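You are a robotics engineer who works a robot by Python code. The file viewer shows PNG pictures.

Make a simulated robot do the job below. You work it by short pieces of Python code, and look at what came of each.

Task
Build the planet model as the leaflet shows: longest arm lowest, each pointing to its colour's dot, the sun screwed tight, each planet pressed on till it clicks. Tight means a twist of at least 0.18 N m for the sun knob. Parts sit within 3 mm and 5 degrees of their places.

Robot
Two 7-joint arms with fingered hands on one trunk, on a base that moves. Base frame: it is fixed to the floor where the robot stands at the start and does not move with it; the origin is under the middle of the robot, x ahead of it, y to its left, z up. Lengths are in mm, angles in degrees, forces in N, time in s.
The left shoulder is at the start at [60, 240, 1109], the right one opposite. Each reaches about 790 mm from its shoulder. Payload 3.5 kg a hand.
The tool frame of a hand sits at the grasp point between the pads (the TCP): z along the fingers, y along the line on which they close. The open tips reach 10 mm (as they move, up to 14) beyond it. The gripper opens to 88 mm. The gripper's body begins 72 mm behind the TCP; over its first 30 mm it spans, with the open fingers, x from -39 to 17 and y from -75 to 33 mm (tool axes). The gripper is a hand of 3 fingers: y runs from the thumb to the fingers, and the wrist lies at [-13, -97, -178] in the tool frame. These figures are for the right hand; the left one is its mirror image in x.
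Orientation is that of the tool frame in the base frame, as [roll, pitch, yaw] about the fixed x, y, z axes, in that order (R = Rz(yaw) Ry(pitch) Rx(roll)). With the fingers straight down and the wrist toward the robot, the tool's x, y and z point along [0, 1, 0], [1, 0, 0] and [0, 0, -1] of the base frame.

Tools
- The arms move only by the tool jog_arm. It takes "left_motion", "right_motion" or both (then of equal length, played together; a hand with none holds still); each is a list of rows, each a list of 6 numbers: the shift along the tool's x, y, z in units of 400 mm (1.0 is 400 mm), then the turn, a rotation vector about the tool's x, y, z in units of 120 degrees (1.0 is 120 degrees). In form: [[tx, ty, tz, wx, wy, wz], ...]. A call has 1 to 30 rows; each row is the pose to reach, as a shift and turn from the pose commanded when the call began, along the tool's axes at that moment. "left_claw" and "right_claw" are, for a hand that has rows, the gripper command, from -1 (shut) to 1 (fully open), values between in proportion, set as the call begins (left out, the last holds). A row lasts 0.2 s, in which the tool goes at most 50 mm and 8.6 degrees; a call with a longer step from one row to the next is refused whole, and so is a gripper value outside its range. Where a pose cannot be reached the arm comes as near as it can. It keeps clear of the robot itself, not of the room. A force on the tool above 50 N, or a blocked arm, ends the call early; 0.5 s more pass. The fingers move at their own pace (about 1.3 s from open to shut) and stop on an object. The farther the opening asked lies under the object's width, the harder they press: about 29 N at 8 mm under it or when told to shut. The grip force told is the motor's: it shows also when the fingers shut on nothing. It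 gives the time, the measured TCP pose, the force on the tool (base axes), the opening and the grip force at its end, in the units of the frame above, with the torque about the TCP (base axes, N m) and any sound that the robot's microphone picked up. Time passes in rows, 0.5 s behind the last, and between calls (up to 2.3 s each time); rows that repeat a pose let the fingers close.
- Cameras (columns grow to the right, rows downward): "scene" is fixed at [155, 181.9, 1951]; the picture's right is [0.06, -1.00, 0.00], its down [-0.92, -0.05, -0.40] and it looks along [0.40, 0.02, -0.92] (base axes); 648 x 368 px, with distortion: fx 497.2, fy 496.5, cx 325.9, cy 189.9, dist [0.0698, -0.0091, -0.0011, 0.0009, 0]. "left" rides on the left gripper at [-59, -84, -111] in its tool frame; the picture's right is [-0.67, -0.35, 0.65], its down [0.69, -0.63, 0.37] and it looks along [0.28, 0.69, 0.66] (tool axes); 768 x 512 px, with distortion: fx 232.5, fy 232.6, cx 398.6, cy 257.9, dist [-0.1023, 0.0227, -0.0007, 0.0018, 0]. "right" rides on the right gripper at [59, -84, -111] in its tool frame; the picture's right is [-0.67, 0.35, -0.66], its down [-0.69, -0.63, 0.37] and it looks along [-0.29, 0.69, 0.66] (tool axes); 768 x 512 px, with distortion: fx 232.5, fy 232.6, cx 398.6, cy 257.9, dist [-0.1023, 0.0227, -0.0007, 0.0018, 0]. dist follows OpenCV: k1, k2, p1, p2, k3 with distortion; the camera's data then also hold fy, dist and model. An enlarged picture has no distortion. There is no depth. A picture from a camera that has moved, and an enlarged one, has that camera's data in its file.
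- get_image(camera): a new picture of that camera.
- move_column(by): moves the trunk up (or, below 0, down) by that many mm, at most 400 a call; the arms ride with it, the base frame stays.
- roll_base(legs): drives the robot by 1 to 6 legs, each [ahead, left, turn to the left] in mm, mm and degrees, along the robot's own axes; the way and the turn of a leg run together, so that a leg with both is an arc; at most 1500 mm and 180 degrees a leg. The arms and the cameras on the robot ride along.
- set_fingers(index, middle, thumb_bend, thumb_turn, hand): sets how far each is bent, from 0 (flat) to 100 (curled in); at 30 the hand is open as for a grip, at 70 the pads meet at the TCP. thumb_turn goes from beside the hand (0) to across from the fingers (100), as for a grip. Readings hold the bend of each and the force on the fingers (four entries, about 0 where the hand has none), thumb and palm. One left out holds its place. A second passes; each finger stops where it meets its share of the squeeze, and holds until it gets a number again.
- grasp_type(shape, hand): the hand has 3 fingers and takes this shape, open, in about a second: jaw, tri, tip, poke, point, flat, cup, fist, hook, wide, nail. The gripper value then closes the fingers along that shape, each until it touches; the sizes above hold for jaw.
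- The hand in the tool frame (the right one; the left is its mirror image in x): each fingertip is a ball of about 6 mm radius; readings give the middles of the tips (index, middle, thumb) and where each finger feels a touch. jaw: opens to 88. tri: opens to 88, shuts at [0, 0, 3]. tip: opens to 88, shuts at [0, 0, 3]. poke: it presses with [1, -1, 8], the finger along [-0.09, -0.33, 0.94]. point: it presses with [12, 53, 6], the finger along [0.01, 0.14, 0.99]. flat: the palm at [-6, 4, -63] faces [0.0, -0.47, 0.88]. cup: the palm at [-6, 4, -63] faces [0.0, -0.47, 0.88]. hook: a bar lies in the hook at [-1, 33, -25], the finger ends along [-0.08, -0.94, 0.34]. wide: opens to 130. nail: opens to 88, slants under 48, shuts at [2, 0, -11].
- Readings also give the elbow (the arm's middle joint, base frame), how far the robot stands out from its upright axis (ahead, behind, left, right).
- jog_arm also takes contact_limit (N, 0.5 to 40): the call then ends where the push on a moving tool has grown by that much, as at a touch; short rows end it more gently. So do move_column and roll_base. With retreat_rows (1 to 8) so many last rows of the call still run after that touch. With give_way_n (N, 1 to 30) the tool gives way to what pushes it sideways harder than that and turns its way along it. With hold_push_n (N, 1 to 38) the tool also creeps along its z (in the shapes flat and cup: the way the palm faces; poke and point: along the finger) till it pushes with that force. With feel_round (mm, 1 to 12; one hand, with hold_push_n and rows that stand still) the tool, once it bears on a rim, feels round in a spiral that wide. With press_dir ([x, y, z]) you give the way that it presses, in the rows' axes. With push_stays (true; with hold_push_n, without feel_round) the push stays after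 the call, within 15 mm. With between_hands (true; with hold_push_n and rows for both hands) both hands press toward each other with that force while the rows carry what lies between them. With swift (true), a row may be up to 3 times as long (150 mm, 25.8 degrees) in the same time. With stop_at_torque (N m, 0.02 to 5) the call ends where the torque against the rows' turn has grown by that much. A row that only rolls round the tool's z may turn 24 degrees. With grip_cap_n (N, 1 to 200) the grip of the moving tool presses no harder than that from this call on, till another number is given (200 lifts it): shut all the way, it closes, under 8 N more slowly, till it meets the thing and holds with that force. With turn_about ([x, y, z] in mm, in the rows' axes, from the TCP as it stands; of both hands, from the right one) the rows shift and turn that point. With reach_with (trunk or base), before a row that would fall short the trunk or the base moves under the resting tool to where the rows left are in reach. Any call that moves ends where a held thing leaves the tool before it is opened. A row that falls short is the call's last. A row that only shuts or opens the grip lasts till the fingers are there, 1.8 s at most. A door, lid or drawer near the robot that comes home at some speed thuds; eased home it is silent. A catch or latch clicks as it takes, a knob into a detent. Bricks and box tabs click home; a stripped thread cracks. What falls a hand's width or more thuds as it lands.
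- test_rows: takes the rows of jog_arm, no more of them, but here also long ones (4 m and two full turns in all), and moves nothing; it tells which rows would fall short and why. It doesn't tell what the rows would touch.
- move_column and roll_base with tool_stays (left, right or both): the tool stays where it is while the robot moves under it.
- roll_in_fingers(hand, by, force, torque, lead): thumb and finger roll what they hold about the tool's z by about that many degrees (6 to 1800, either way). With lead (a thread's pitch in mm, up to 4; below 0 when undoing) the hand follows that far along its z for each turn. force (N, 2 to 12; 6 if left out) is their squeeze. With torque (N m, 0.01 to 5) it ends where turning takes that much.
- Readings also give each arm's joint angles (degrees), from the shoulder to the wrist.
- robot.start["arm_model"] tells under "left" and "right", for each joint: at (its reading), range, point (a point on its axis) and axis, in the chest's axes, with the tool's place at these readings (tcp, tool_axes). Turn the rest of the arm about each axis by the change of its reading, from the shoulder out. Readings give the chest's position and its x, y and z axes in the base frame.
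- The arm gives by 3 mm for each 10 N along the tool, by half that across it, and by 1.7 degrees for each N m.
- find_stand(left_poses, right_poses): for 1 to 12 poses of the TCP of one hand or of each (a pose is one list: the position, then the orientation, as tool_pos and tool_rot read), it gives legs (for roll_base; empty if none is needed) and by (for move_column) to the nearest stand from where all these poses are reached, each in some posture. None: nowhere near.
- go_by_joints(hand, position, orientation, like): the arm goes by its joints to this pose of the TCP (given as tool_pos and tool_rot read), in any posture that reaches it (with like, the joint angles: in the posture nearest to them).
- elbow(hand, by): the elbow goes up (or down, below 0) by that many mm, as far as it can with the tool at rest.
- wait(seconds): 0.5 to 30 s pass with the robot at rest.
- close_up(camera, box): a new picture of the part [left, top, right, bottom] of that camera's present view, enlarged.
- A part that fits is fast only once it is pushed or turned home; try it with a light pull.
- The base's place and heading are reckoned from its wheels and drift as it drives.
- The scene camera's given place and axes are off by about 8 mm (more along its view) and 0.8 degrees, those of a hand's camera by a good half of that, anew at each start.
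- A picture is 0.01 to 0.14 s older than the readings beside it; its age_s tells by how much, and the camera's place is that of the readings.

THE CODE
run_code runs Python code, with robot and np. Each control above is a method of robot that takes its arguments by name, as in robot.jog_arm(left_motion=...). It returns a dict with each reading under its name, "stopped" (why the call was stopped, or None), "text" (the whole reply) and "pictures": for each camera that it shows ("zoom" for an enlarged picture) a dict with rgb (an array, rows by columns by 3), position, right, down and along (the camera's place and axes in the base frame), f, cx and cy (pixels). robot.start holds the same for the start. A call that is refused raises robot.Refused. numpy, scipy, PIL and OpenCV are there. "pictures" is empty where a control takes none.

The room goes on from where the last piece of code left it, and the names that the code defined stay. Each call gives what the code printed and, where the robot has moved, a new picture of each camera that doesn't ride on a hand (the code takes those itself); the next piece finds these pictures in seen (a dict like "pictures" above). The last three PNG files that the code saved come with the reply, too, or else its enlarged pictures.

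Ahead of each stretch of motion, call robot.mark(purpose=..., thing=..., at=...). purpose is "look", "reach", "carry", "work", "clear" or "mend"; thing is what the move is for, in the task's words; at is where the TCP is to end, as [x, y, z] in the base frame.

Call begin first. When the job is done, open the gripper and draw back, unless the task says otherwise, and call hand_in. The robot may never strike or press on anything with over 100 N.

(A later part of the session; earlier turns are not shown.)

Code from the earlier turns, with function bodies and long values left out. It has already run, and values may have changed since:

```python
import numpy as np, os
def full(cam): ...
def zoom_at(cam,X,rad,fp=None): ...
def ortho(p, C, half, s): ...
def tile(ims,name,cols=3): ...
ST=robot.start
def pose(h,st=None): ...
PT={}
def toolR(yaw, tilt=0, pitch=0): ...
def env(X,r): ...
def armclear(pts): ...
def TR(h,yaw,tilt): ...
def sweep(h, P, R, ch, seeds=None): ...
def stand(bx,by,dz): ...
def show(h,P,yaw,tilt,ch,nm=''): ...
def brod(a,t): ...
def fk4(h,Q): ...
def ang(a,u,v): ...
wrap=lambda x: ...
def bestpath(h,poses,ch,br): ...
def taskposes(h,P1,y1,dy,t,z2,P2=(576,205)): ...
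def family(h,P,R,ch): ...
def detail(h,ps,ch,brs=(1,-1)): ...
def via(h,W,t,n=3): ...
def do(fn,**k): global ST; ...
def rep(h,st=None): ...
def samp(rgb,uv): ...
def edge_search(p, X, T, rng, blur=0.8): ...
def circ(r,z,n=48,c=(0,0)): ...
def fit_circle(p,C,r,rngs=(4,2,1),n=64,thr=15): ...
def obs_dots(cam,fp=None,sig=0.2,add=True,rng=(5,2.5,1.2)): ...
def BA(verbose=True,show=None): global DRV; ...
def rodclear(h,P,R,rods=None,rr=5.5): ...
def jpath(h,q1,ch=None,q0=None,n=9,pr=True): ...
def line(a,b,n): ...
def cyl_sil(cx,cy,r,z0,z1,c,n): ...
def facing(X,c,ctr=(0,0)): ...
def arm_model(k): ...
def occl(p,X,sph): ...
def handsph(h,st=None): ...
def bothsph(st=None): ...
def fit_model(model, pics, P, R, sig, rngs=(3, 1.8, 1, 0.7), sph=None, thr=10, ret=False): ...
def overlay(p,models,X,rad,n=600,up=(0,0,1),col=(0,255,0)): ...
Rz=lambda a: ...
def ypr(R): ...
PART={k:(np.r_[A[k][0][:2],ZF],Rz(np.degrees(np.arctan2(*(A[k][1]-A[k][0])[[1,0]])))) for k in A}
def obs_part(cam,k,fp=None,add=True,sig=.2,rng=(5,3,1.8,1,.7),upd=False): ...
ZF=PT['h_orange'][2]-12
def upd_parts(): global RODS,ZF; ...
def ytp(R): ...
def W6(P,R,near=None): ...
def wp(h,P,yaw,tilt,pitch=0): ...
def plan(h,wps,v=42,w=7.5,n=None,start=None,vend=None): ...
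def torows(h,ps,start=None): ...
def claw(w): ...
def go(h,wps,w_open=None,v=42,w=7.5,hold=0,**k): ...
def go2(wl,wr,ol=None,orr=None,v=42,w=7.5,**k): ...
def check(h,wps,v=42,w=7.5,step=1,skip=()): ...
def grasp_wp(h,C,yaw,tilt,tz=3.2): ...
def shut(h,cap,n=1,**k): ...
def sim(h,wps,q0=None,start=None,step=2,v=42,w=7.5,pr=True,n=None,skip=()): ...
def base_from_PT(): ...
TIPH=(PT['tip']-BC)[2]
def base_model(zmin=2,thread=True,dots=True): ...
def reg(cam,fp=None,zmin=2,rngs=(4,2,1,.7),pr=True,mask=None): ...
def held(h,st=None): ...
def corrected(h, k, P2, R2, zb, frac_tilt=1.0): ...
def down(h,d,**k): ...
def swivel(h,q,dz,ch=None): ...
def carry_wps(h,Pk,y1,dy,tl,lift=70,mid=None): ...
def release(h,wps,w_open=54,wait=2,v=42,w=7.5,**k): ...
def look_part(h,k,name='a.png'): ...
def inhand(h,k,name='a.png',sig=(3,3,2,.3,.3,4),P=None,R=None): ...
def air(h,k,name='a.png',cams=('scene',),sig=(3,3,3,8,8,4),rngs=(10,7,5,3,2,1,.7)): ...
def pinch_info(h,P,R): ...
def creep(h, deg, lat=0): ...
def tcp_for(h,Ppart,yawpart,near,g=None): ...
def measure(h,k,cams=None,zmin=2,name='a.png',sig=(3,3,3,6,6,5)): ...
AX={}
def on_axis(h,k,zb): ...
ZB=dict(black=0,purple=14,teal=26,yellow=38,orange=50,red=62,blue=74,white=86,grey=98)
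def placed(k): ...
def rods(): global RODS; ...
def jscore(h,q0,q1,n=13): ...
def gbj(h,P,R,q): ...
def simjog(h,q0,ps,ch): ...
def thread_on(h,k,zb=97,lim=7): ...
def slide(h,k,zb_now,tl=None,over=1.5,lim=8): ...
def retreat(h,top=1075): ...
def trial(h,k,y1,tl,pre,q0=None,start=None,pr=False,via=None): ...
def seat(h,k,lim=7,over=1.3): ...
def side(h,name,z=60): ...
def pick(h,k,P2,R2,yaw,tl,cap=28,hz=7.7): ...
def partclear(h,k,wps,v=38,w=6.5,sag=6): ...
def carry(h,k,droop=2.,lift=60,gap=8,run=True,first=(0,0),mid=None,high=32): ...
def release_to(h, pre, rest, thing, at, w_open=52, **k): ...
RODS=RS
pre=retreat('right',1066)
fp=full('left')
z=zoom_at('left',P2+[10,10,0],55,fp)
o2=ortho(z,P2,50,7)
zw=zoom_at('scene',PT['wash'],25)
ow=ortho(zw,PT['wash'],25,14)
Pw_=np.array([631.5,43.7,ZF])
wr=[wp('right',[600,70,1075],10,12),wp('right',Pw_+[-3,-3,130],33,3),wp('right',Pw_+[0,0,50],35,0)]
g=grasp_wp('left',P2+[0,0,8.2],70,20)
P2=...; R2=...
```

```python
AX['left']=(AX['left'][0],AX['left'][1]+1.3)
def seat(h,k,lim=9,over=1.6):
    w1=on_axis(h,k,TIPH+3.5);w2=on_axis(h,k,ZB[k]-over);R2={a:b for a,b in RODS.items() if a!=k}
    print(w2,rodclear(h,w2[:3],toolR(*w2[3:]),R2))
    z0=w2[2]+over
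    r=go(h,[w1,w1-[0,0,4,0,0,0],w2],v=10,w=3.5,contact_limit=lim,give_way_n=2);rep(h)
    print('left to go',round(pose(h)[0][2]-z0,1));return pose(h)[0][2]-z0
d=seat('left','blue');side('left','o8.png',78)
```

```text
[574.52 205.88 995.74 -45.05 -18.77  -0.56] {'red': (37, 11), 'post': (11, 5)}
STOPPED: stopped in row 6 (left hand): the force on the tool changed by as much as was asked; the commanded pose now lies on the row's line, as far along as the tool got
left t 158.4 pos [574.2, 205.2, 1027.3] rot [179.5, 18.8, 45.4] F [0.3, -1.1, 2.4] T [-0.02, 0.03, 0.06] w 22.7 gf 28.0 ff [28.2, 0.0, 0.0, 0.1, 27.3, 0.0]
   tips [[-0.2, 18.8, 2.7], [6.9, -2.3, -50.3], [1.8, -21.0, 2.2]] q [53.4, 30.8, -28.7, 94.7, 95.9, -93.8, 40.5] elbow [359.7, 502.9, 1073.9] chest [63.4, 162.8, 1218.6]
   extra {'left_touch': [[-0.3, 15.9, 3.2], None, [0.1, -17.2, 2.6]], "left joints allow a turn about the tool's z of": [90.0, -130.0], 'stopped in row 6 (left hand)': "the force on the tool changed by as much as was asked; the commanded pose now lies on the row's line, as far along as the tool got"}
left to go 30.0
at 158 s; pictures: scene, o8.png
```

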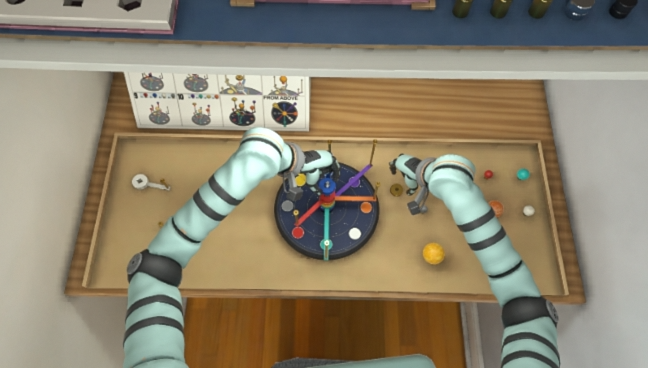

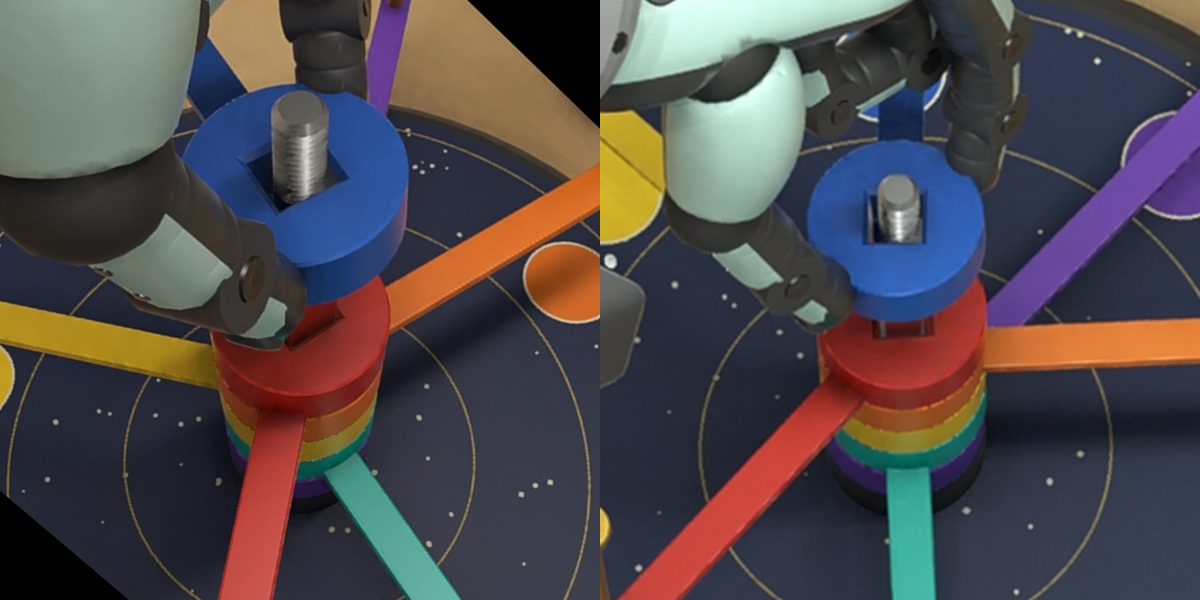

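```python
P2,R2=measure('left','blue',zmin=76,name='o9.png')
```

```text
reg left d [0.22 0.21 0.3 ] axis top d [0.15 0.08 0.3 ] [-0.05 -0.03 -0.06] [(126, 111)] [0.12 0.11 0.32]
reg scene d [-0.07  0.09 -0.02] axis top d [-0.07  0.08 -0.02] [-0.02  0.   -0.01] [(134, 119)] [0.24 0.13 0.48]
blue offset from axis [ 0.3  -0.16] bottom above base 105.16 yaw err -3.47 tilt [1.95 2.75] droop 1.9 [(93, 85), (92, 85), (106, 92), (62, 47)] sd [0.1  0.06 0.13 0.26 0.33 0.1 ]
   pinch height 8.87 lateral 0.14 mid [0.1  0.19 3.48]
at 158 s; pictures: o9.png
```

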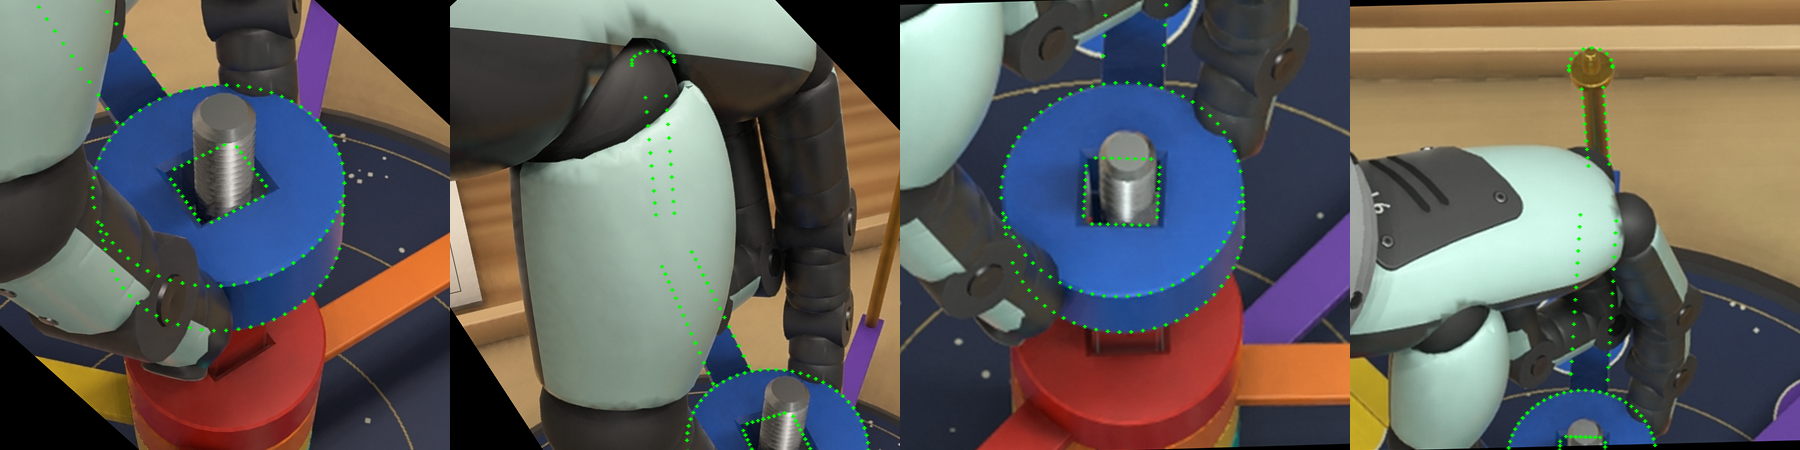

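```python
def reseat(h,k,zb,lim=9):
    w1=on_axis(h,k,zb-0.3);w2=on_axis(h,k,ZB[k]-1.6);z0=w2[2]+1.6;print(w1,W6(*pose(h)))
    r=go(h,[w1,w1-[0,0,3,0,0,0],w2],v=7,w=2.5,contact_limit=lim,give_way_n=2);rep(h)
    print('left to go',round(pose(h)[0][2]-z0,1));return pose(h)[0][2]-z0
AX['left']=(AX['left'][0],AX['left'][1]-0.7)
d=reseat('left','blue',105.2);side('left','o10.png',78)
```

```text
[ 573.54  204.96 1027.11  -41.72  -15.54    0.04] [ 574.2  205.2 1027.3  -44.6  -18.8   -0.5]
left t 160.7 pos [573.1, 204.7, 996.1] rot [179.8, 15.7, 48.2] F [3.0, -0.8, 2.9] T [-0.05, 0.01, 0.01] w 22.3 gf 27.7 ff [28.7, 0.1, 0.0, 0.0, 26.7, 0.0]
   tips [[-0.2, 18.8, 2.7], [6.9, -2.3, -50.3], [-1.1, -21.6, 2.7]] q [50.1, 30.0, -30.9, 96.5, 87.8, -90.6, 40.9] elbow [348.8, 504.6, 1057.8] chest [64.0, 162.6, 1218.7]
   extra {'left_touch': [[0.3, 16.0, 2.9], None, [-0.6, -17.9, 3.0]], "left joints allow a turn about the tool's z of": [100.0, -130.0]}
left to go -0.1
at 161 s; pictures: scene, o10.png
```

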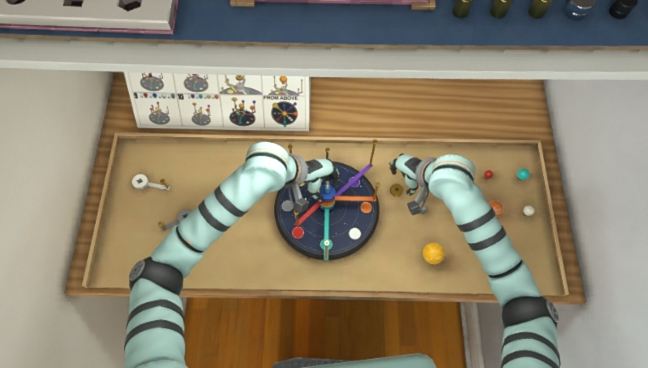

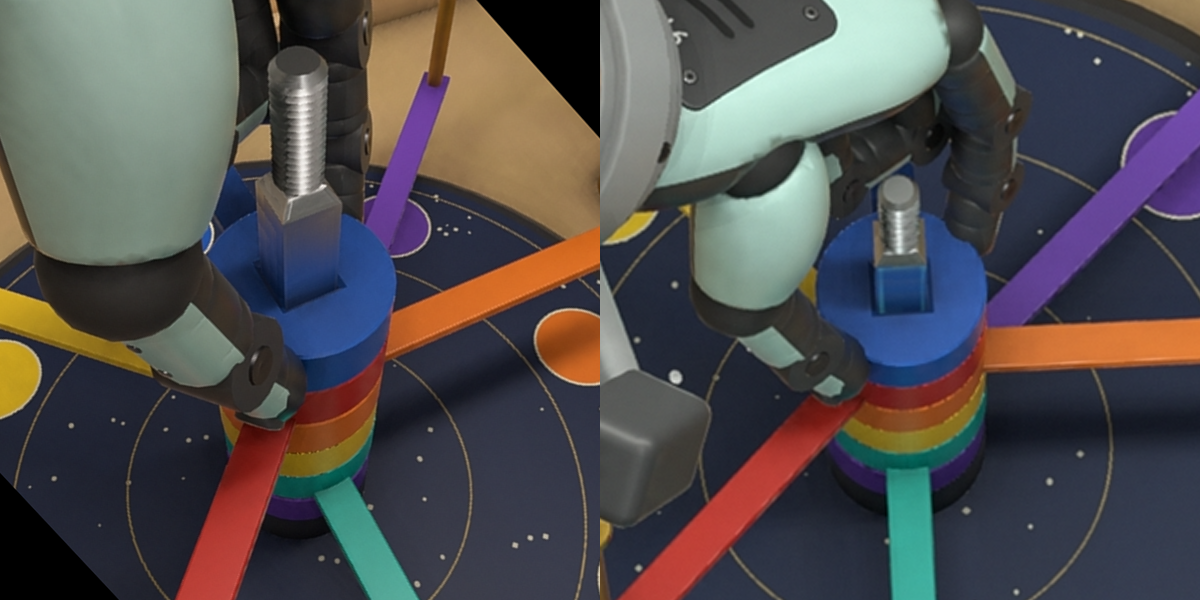

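```python
placed('blue')
fs=full('scene');obs_part('scene','white',fs,add=False,upd=True);rods()
pre=retreat('left',1064);Pk=PART['white'][0]
for y1,tl in((15,12),(30,12),(45,12)): trial('left','white',y1,tl,pre,via=[wp('left',[590,400,1070],y1-35,14)])
```

```text
white scene [615.11 640.19 887.69] -99.7 [(167, 116)] True
white 15 12 reach [23. 41. 54. 72.] carry [27. 34. 54. 70.] pick [ 24.  52.  -4.  75.  72. -68.  35.] place [ 52.  32. -37. 106.  72. -98.  76.] {} {'blue': (29, 9), 'red': (37, 11)}
white 30 12 reach [18. 35. 80. 73.] carry [26. 30. 80. 71.] pick [ 23.  55. -10.  81.  61. -69.  61.] place [  54.   32.  -42.  108.   68. -106.   99.] {'white': (39, 16)} {'blue': (26, 8), 'white': (39, 16), 'red': (37, 3)}
white 45 12 reach [18. 31. 81. 79.] carry [24. 29. 81. 77.] pick [ 26.  57. -18.  84.  54. -75.  88.] place [  58.   30.  -47.  109.   69. -118.  122.] {'white': (29, 11)} {'blue': (26, 8), 'white': (29, 11), 'red': (39, 3)}
at 161 s; pictures: 505_zoom.png
```

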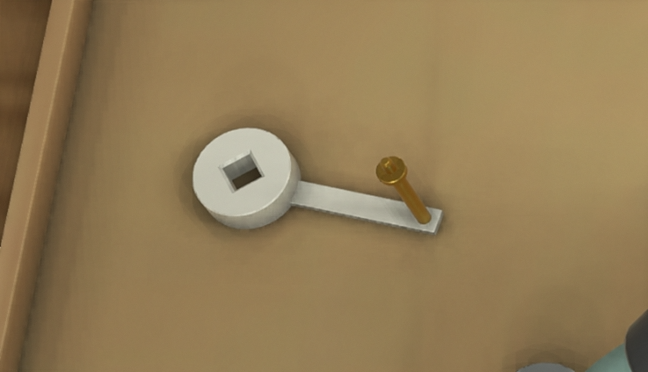

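```python
y1=25;tl=12
robot.mark(purpose='clear',thing='blue arm',at=pre[1][:3].tolist())
r=release('left',pre,w_open=50)
wl=[wp('left',[590,360,1062],-15,14),wp('left',Pk+[-2,-25,85],y1-3,tl),wp('left',Pk+[0,0,36],y1,tl)]
q,e,w_=sim('left',wl,step=40)
if w_[0]>15:
    robot.mark(purpose='reach',thing='white arm',at=(Pk+[0,0,11]).tolist())
    r=go('left',wl);rep('left');print(r['stands out'])
    P2,R2=look_part('left','white','o11.png')
    if np.linalg.norm(P2-Pk)<5 and pick('left','white',P2,R2,y1,tl,cap=20):
        P3,R3=inhand('left','white',P=P2,R=R2,name=None)
        carry('left','white',1,run=False,high=36,first=(0,-15))
```

```text
[ 581.  224. 1062.] -40 [ 57.  36. -29.  97.  96. -96.  48.] [ 367.  518. 1101.] 80 47
   [615. 640. 924.] 25 [ 24.  56.  -8.  82.  67. -71.  55.] [ 220.  641. 1072.] 36 62
14 rows; arm,joint,hand,J6 [27. 37. 73. 71.] {'blue': (38, 15), 'post': (21, 15), 'red': (43, 16), 'yellow': (30, 15), 'white': (33, 16)}
left t 167.7 pos [613.8, 639.6, 924.9] rot [-179.7, 11.7, 115.1] F [0.4, -0.5, 0.5] T [0.01, -0.01, -0.01] w 51.7 gf 0.1 ff [0.1, 0.0, 0.0, 0.1, 0.1, 0.0]
   tips [[0.5, 32.1, 3.7], [6.5, -2.8, -40.0], [0.3, -32.1, 2.5]] q [23.3, 56.5, -6.9, 83.7, 67.0, -72.9, 56.4] elbow [213.0, 642.7, 1070.2] chest [62.6, 164.6, 1217.2]
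   extra {"left joints allow a turn about the tool's z of": [80.0, -110.0]}
[603.0, 251.0, 556.0, 413.0]
white [615.95 641.64 887.48] [-98.89  -0.01   0.01] [(101, 84), (143, 115)] [0.08 0.07 0.15] was [615.11 640.19 887.69]
left t 170.9 pos [615.2, 642.8, 897.2] rot [179.9, 11.8, 115.1] F [0.0, 0.2, 1.9] T [0.0, 0.03, 0.03] w 29.1 gf 18.8 ff [9.8, 0.0, 0.0, 0.0, 12.1, 0.0]
   tips [[0.0, 17.9, 2.9], [6.9, -3.3, -40.4], [0.2, -24.5, 3.1]] q [22.8, 54.2, -7.7, 80.2, 64.1, -68.2, 53.2] elbow [214.8, 640.0, 1058.0] chest [62.5, 164.5, 1217.2]
   extra {'left_mean force': [-0.09, 0.09, 1.78], 'left_touch': [[-0.5, 14.4, 3.3], None, [0.1, -21.0, 4.2]], 'right_mean force': [-0.17, 0.13, 0.0], "left joints allow a turn about the tool's z of": [70.0, -110.0]}
at 171 s; pictures: scene, o11.png
```

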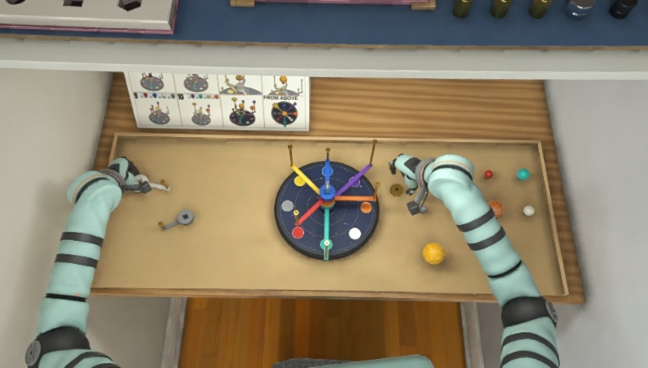

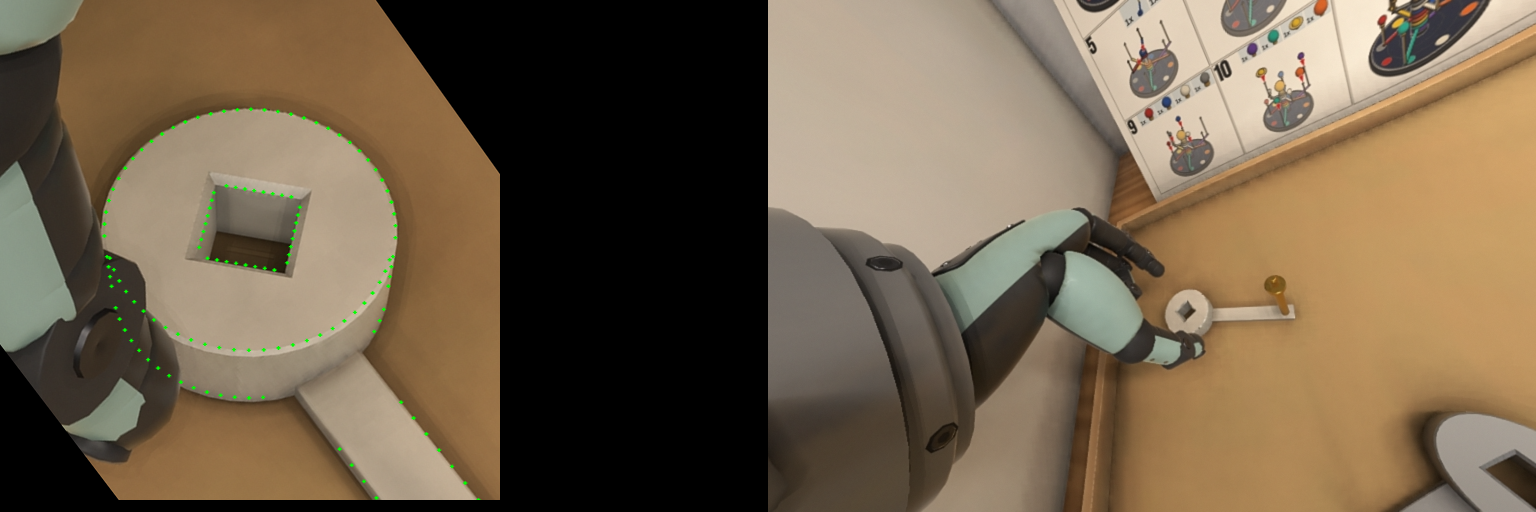

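```python
r=shut('left',26,n=1);rep('left')
P3,R3=inhand('left','white',P=P2,R=R2,name='o12.png')
if min(ST['left_finger forces'][0],ST['left_finger forces'][4])>14 and carry('left','white',1,high=36,first=(0,-25),lift=50):
    P2,R2=measure('left','white',zmin=88,name='o13.png')
```

```text
left t 171.6 pos [615.0, 642.8, 897.1] rot [-180.0, 11.8, 115.1] F [-0.5, 0.1, 1.6] T [-0.02, 0.05, 0.02] w 27.4 gf 11.2 ff [11.0, 0.0, 0.0, 0.0, 13.2, 0.1]
   tips [[-0.8, 17.9, 3.5], [7.2, -3.0, -47.0], [-0.7, -23.7, 2.9]] q [22.9, 54.3, -7.8, 80.2, 64.2, -68.3, 53.2] elbow [214.8, 640.0, 1058.0] chest [62.3, 164.4, 1217.2]
   extra {'left_mean force': [-0.4, -0.28, 1.85], 'left_touch': [[-0.4, 14.8, 3.9], None, [-0.2, -21.4, 4.1]], 'right_mean force': [0.08, 0.14, -0.2], "left joints allow a turn about the tool's z of": [70.0, -110.0]}
white held [615.47 639.21 886.91] [-100.21   -0.25    0.04] [(91, 71), (133, 107)] mid in tool [-2.91 -1.13  2.84] sd [0.11 0.12 0.18 0.18 0.21 0.14]
at 172 s; pictures: scene, o12.png
```

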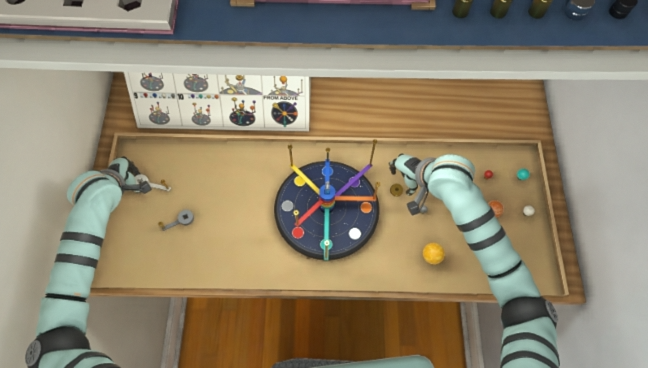

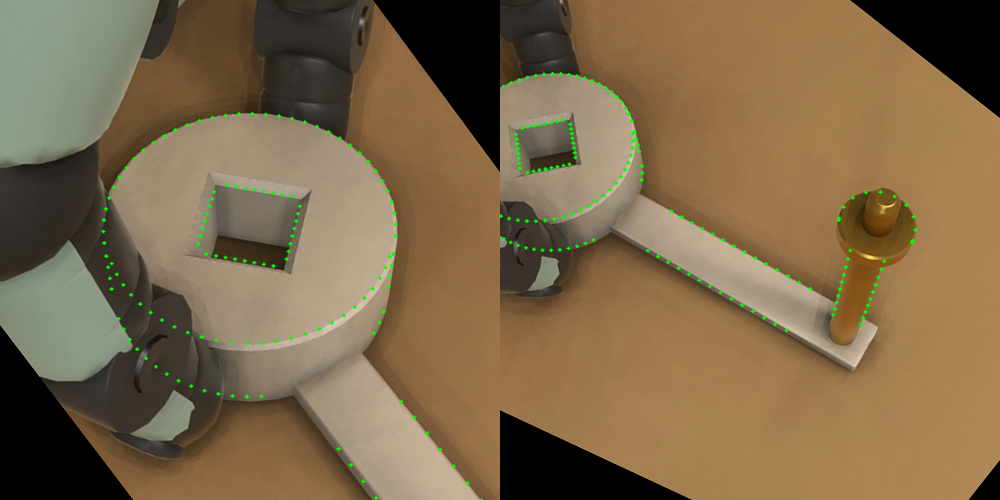

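```python
if carry('left','white',1.5,high=38,first=(0,-25),lift=50):
    P2,R2=measure('left','white',zmin=88,name='o13.png')
```

```text
[615. 643. 911.] 25 [ 24.  55.  -8.  80.  66. -70.  54.] [ 220.  638. 1064.] 39 64
   [ 574.  207. 1061.] -7 [  60.   33.  -37.  108.   78. -109.   96.] [ 374.  503. 1102.] 89 36
15 rows; arm,joint,hand,J6 [34. 32. 71. 70.] {'yellow': (44, 15), 'post': (19, 16), 'blue': (38, 15)}
held part clear {'red': 37, 'post': 7}
left t 175.9 pos [573.1, 208.5, 1061.7] rot [179.9, 13.6, 83.0] F [0.4, 1.4, 0.5] T [-0.04, 0.01, -0.01] w 22.9 gf 26.3 ff [23.9, 0.1, 0.0, 0.0, 23.5, 0.0]
   tips [[-0.1, 17.3, 3.5], [7.1, -2.2, -48.5], [-1.5, -21.4, 1.5]] q [59.8, 34.4, -37.7, 110.1, 78.6, -109.3, 97.4] elbow [372.9, 508.2, 1104.3] chest [64.6, 163.4, 1217.9]
   extra {'left_touch': [[-0.1, 15.0, 2.9], None, [-1.3, -18.8, 1.9]], "left joints allow a turn about the tool's z of": [140.0, -50.0]}
reg left d [-0.31  1.07  0.81] axis top d [-0.34  0.93  0.81] [-0.06 -0.01 -0.06] [(132, 112)] [0.12 0.11 0.37]
reg scene d [-0.08  0.12 -0.02] axis top d [-0.08  0.12 -0.02] [-0.01 -0.   -0.  ] [(101, 94)] [0.25 0.16 0.49]
white offset from axis [-1.97  0.88] bottom above base 143.05 yaw err 2.16 tilt [ 0.92 -0.27] droop -0.39 [(104, 86), (124, 106), (46, 33), (70, 51)] sd [0.12 0.05 0.15 0.17 0.26 0.1 ]
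   pinch height 4.8 lateral 2.42 mid [-3.12 -2.01  0.03]
at 176 s; pictures: scene, o13.png
```

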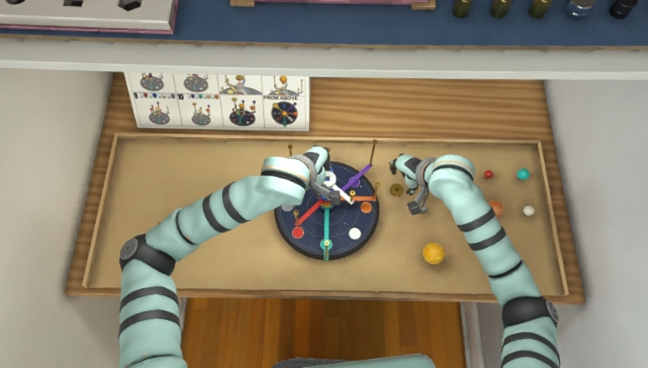

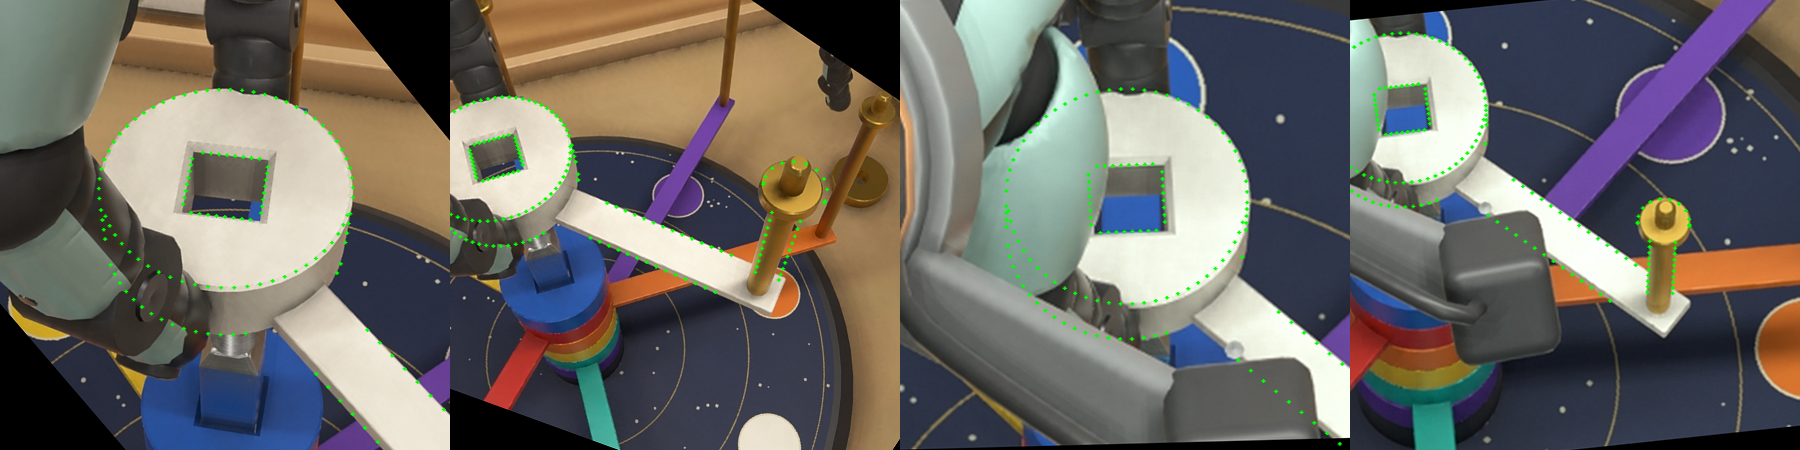

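```python
AX['left']=(AX['left'][0],AX['left'][1]+1.4)
d=seat('left','white',over=1.3);side('left','o14.png',90)
```

```text
[ 575.    207.8  1003.37   -7.99  -13.82   -1.08] {'blue': (25, 8), 'red': (29, 2), 'post': (15, 16)}
left t 178.7 pos [574.8, 207.6, 1004.8] rot [179.2, 13.4, 81.9] F [-0.3, 0.1, 1.3] T [0.02, 0.03, 0.03] w 22.8 gf 25.6 ff [23.7, 0.0, 0.1, 0.1, 24.0, 0.0]
   tips [[-0.5, 17.1, 4.1], [7.1, -2.2, -48.5], [-1.5, -21.4, 1.5]] q [52.8, 32.8, -40.2, 108.8, 67.6, -100.3, 90.4] elbow [354.9, 507.6, 1071.4] chest [64.2, 163.3, 1218.0]
   extra {'left_touch': [[-0.4, 15.2, 3.0], None, [-0.8, -18.7, 2.0]], "left joints allow a turn about the tool's z of": [160.0, -50.0]}
left to go 0.1
at 179 s; pictures: scene, o14.png
```

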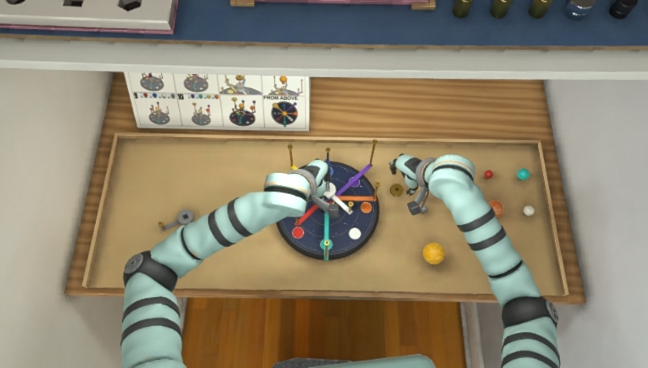

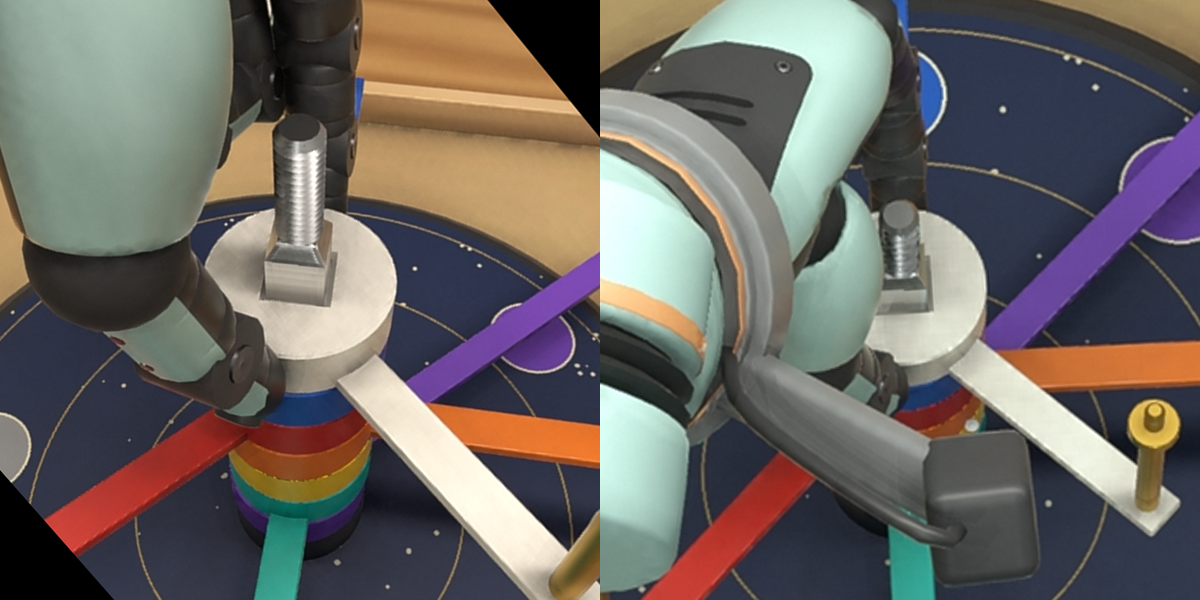

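```python
placed('white')
fs=full('scene');obs_part('scene','grey',fs,add=False,upd=True);rods()
pre=retreat('left',1064);Pk=PART['grey'][0];y1=15;tl=8
trial('left','grey',y1,tl,pre,via=[wp('left',[560,340,1064],0,10)])
robot.mark(purpose='clear',thing='white arm',at=pre[1][:3].tolist())
r=release('left',pre,w_open=48)
wl=[wp('left',[562,340,1062],0,10),wp('left',Pk+[2,-14,90],y1-2,tl),wp('left',Pk+[0,0,36],y1,tl)]
q,e,w_=sim('left',wl,step=40)
if w_[0]>15:
    robot.mark(purpose='reach',thing='grey arm',at=(Pk+[0,0,11]).tolist())
    r=go('left',wl);rep('left');print(r['stands out'])
    P2,R2=look_part('left','grey','p1.png')
    if np.linalg.norm(P2-Pk)<5 and pick('left','grey',P2,R2,y1,tl,cap=20,hz=8.6):
        P3,R3=inhand('left','grey',P=P2,R=R2,name=None)
        carry('left','grey',.5,run=False,high=36,first=(5,-15))
```

```text
grey scene [533.35 520.67 887.69] 118.4 [(163, 134)] True
grey 15 8 reach [  4.  23. 115.  82.] carry [ 13.  22. 107.  80.] pick [ 11.  56. -13. 111.  58. -78.  71.] place [  57.   32.  -41.  108.   72. -106.   90.] {'grey': (36, 5)} {'blue': (30, 8), 'white': (43, 12), 'red': (43, 11), 'grey': (36, 5)}
   [ 575.  230. 1064.] -7 [  58.   38.  -36.  111.   79. -107.   94.] [ 368.  525. 1107.] 88 33
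   [533. 521. 924.] 15 [ 13.  60. -13. 114.  62. -81.  74.] [ 173.  656. 1067.] 19 30
11 rows; arm,joint,hand,J6 [ 11.  23. 115.  81.] {'blue': (41, 15), 'red': (27, 16), 'post': (29, 15), 'grey': (42, 16)}
at 181 s; pictures: scene, 538_zoom.png
```

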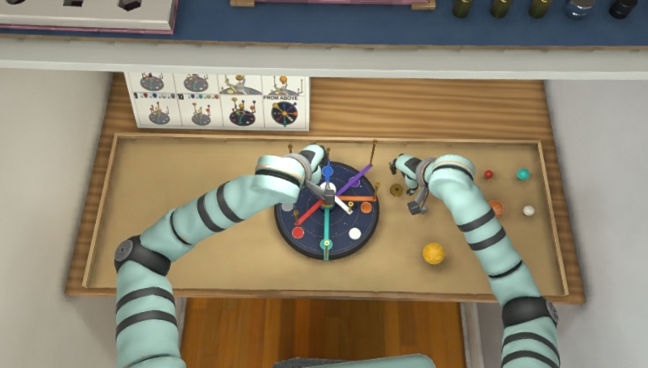

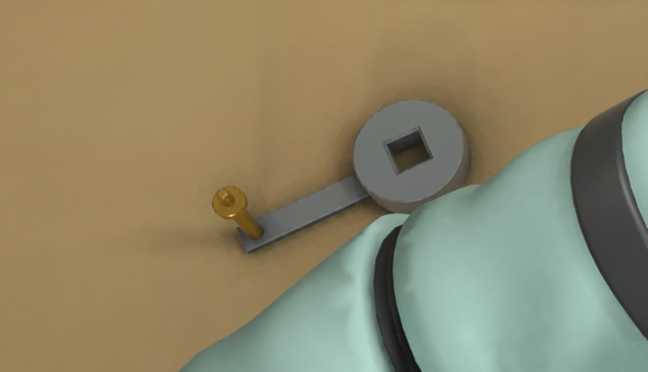

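```python
best=None
for y1,tl in((30,5),(45,5),(55,5)):
    wl=[wp('left',[562,335,1060],5,8),wp('left',Pk+[4,-40,80],y1-3,tl),wp('left',Pk+[0,0,36],y1,tl)]
    q,e,w_=sim('left',wl,pr=False);print(y1,w_.round(),q.round());trial('left','grey',y1,tl,wl[:2])
```

```text
30 [ 14.  21. 115.  92.] [ 21.  65. -25. 116.  59. -92. 102.]
grey 30 5 reach [  4.  22. 115.  93.] carry [ 11.  21. 111.  91.] pick [ 19.  62. -26. 114.  55. -89. 101.] place [  62.   31.  -48.  107.   74. -120.  114.] {'grey': (32, 9)} {'blue': (26, 8), 'white': (32, 11), 'grey': (32, 9)}
45 [ 21.  21. 115. 106.] [  28.   65.  -33.  116.   63. -106.  126.]
grey 45 5 reach [ 13.  22. 115. 107.] carry [ 19.  22. 112. 105.] pick [  26.   62.  -34.  113.   58. -103.  124.] place [  66.   28.  -51.  104.   80. -134.  137.] {'grey': (24, 9)} {'blue': (26, 8), 'white': (23, 11), 'grey': (24, 9)}
55 [ 27.  22. 115. 108.] [  33.   64.  -39.  114.   69. -115.  141.]
grey 55 5 reach [ 20.  22. 115. 108.] carry [ 26.   9. 111. 115.] pick [  30.   61.  -38.  112.   63. -113.  139.] place [  68.   26.  -54.  102.   88. -144.  154.] {'grey': (18, 9)} {'blue': (29, 8), 'white': (18, 11), 'grey': (18, 9)}
at 181 s; pictures: none, as the robot has not moved
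```

```python
y1=45;tl=6
wl=[wp('left',[562,335,1060],8,8),wp('left',Pk+[4,-40,80],y1-3,tl),wp('left',Pk+[0,0,36],y1,tl)]
robot.mark(purpose='reach',thing='grey arm',at=(Pk+[0,0,11]).tolist())
r=go('left',wl);rep('left');print(r['stands out'])
P2,R2=look_part('left','grey','p1.png')
if np.linalg.norm(P2-Pk)<5:
    pick('left','grey',P2,R2,y1,tl,cap=20,hz=8.6)
    P3,R3=inhand('left','grey',P=P2,R=R2,name='p2.png')
    carry('left','grey',.5,run=False,high=36,first=(8,-30),lift=45)
```

```text
left t 184.6 pos [534.8, 520.5, 920.3] rot [-179.8, 6.1, 134.9] F [-0.3, 0.3, -0.3] T [0.0, 0.03, 0.02] w 47.5 gf 0.0 ff [0.1, 0.1, 0.0, 0.0, 0.1, 0.1]
   tips [[0.3, 30.0, 2.6], [6.8, -2.3, -40.0], [-1.0, -31.6, 2.6]] q [27.2, 64.7, -32.7, 116.1, 62.5, -104.9, 125.6] elbow [220.8, 657.9, 1101.9] chest [63.2, 163.8, 1218.8]
   extra {"left joints allow a turn about the tool's z of": [60.0, -30.0]}
[603.0, 251.0, 571.0, 413.0]
grey [532.84 520.   888.78] [120.55   0.     0.  ] [(99, 83), (98, 82)] [0.09 0.23 0.32] was [533.35 520.67 887.69]
left t 188.3 pos [534.5, 518.6, 901.4] rot [-179.8, 6.1, 134.9] F [0.3, -0.4, 1.2] T [-0.01, -0.02, 0.02] w 28.3 gf 12.7 ff [10.4, 0.0, 0.0, 0.0, 10.7, 0.0]
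   tips [[-0.2, 18.8, 3.4], [6.6, -3.0, -47.7], [-0.4, -21.1, 2.0]] q [26.0, 63.0, -34.0, 114.6, 58.7, -102.5, 124.9] elbow [217.0, 655.8, 1090.3] chest [63.2, 163.7, 1218.8]
   extra {'left_mean force': [0.01, -0.02, -0.02], 'left_touch': [[0.8, 16.1, 3.2], None, [-0.3, -17.2, 1.9]], 'right_mean force': [-0.06, -0.05, 0.12], "left joints allow a turn about the tool's z of": [60.0, -30.0]}
grey held [531.93 519.83 888.58] [121.33   0.2   -0.14] [(82, 71), (82, 69)] mid in tool [ 3.15 -0.93  4.51] sd [0.12 0.28 0.33 0.25 0.27 0.86]
   [535. 519. 915.] 45 [  27.   64.  -33.  115.   61. -104.  125.] [ 221.  654. 1096.] 23 29
   [ 575.  202. 1063.] 16 [  68.   28.  -47.  105.   86. -138.  135.] [ 399.  460. 1131.] 88 26
12 rows; arm,joint,hand,J6 [ 23.  21.  97. 104.] {'red': (38, 16), 'post': (21, 16), 'blue': (39, 15), 'white': (32, 16)}
held part clear {'post': 7}
at 188 s; pictures: scene, p1.png, p2.png
```

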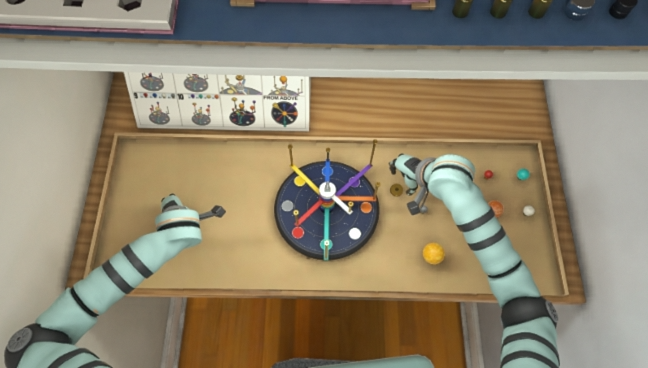

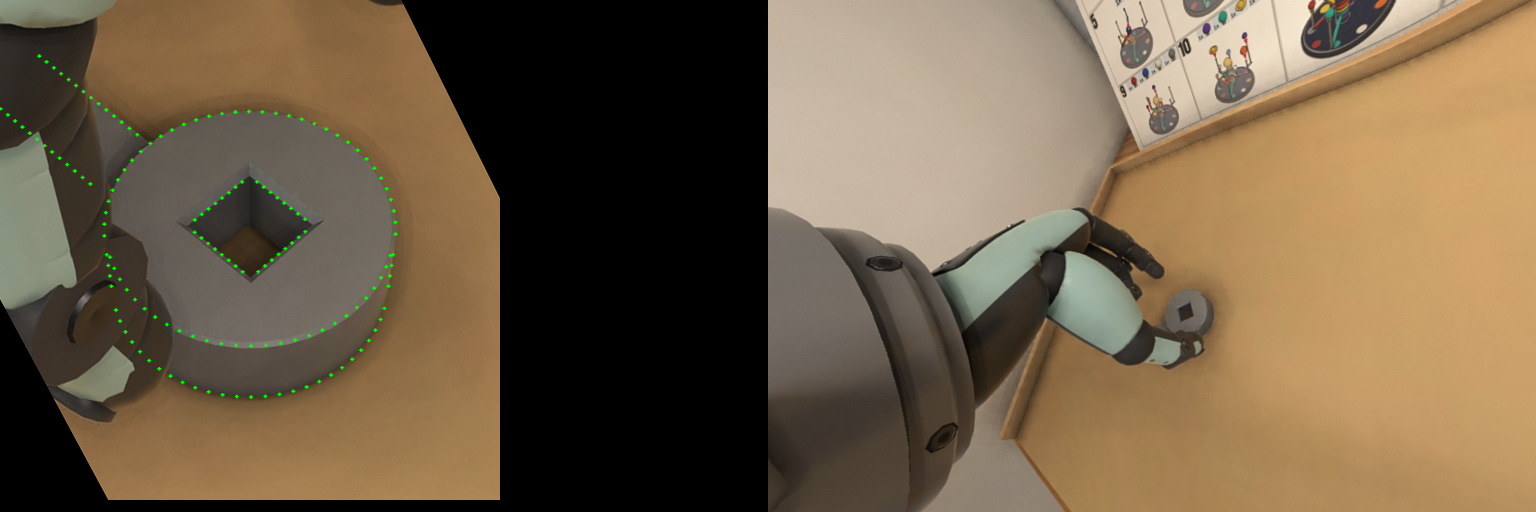

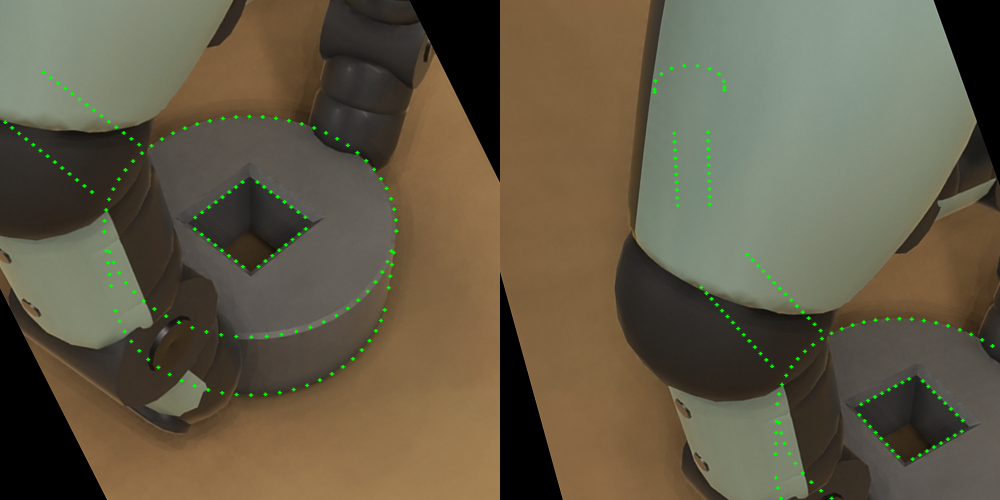

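```python
_go=go
def go(h,wps,*a,**k):
    if CAP.get(h) and 'grip_cap_n' not in k: k['grip_cap_n']=CAP.pop(h)
    return _go(h,wps,*a,**k)
CAP={'left':14}
if carry('left','grey',.5,high=36,first=(8,-30),lift=45):
    P2,R2=measure('left','grey',zmin=100,name='p3.png')
```

```text
[535. 519. 915.] 45 [  27.   64.  -33.  115.   61. -104.  125.] [ 221.  654. 1096.] 23 29
   [ 575.  202. 1063.] 16 [  68.   28.  -47.  105.   86. -138.  135.] [ 399.  460. 1131.] 88 26
12 rows; arm,joint,hand,J6 [ 23.  21.  97. 104.] {'red': (38, 16), 'post': (21, 16), 'blue': (39, 15), 'white': (32, 16)}
held part clear {'post': 7}
left t 192.2 pos [573.5, 203.6, 1063.3] rot [-180.0, 5.8, 106.3] F [0.8, -0.9, -1.2] T [0.02, 0.0, 0.01] w 27.4 gf 13.6 ff [13.2, 0.0, 0.0, 0.0, 13.3, 0.0]
   tips [[-0.2, 18.8, 3.4], [7.3, -2.4, -49.1], [-0.4, -21.1, 2.0]] q [71.2, 30.5, -49.9, 106.4, 88.6, -135.8, 138.3] elbow [402.2, 469.7, 1147.2] chest [64.3, 162.5, 1218.1]
   extra {'left_touch': [[-0.3, 16.2, 2.8], None, [0.5, -16.6, 1.8]], "left joints allow a turn about the tool's z of": [170.0, -20.0]}
reg left d [0.84 0.64 0.64] axis top d [0.8  0.59 0.64] [-0.02 -0.01 -0.02] [(128, 103)] [0.12 0.13 0.35]
reg scene d [-0.08  0.14 -0.02] axis top d [-0.08  0.13 -0.02] [-0.  0. -0.] [(78, 76)] [0.26 0.21 0.49]
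grey offset from axis [-1.01  0.91] bottom above base 140.24 yaw err -0.31 tilt [-0.39  1.93] droop 1.95 [(82, 72), (82, 75), (0, 0), (1, 1)] sd [0.28 0.23 0.36 0.4  0.54 0.69]
   pinch height 9.22 lateral 2.63 mid [ 2.71 -0.22  3.64]
at 192 s; pictures: scene, p3.png
```

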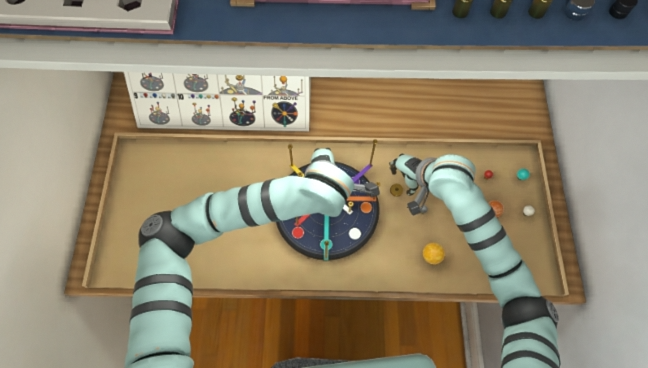

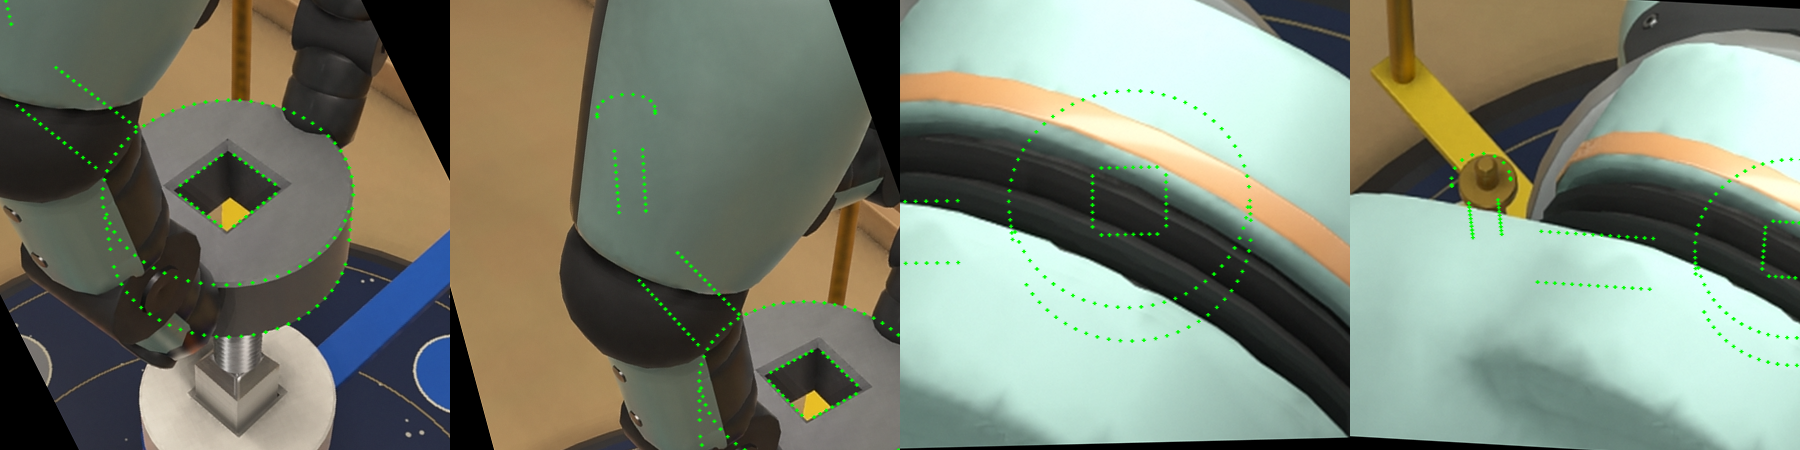

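```python
d=seat('left','grey',over=1.5);side('left','p4.png',102)
```

```text
[ 574.64  202.35 1019.48   16.59   -3.85   -0.15] {'blue': (24, 8), 'white': (22, 11), 'post': (15, 16)}
left t 194.5 pos [573.8, 202.2, 1022.0] rot [179.6, 4.0, 106.3] F [1.0, -1.1, 1.2] T [-0.01, 0.03, 0.0] w 27.4 gf 13.4 ff [13.3, 0.0, 0.0, 0.1, 13.3, 0.1]
   tips [[-0.2, 18.8, 3.4], [7.3, -2.4, -49.1], [-1.1, -20.9, 2.0]] q [67.3, 28.7, -53.0, 104.6, 80.6, -131.6, 134.9] elbow [394.4, 464.9, 1122.1] chest [64.3, 162.4, 1218.1]
   extra {'left_touch': [[0.0, 16.0, 3.2], None, [-0.5, -17.4, 1.8]], "left joints allow a turn about the tool's z of": [180.0, -20.0]}
left to go 1.0
at 194 s; pictures: scene, p4.png
```

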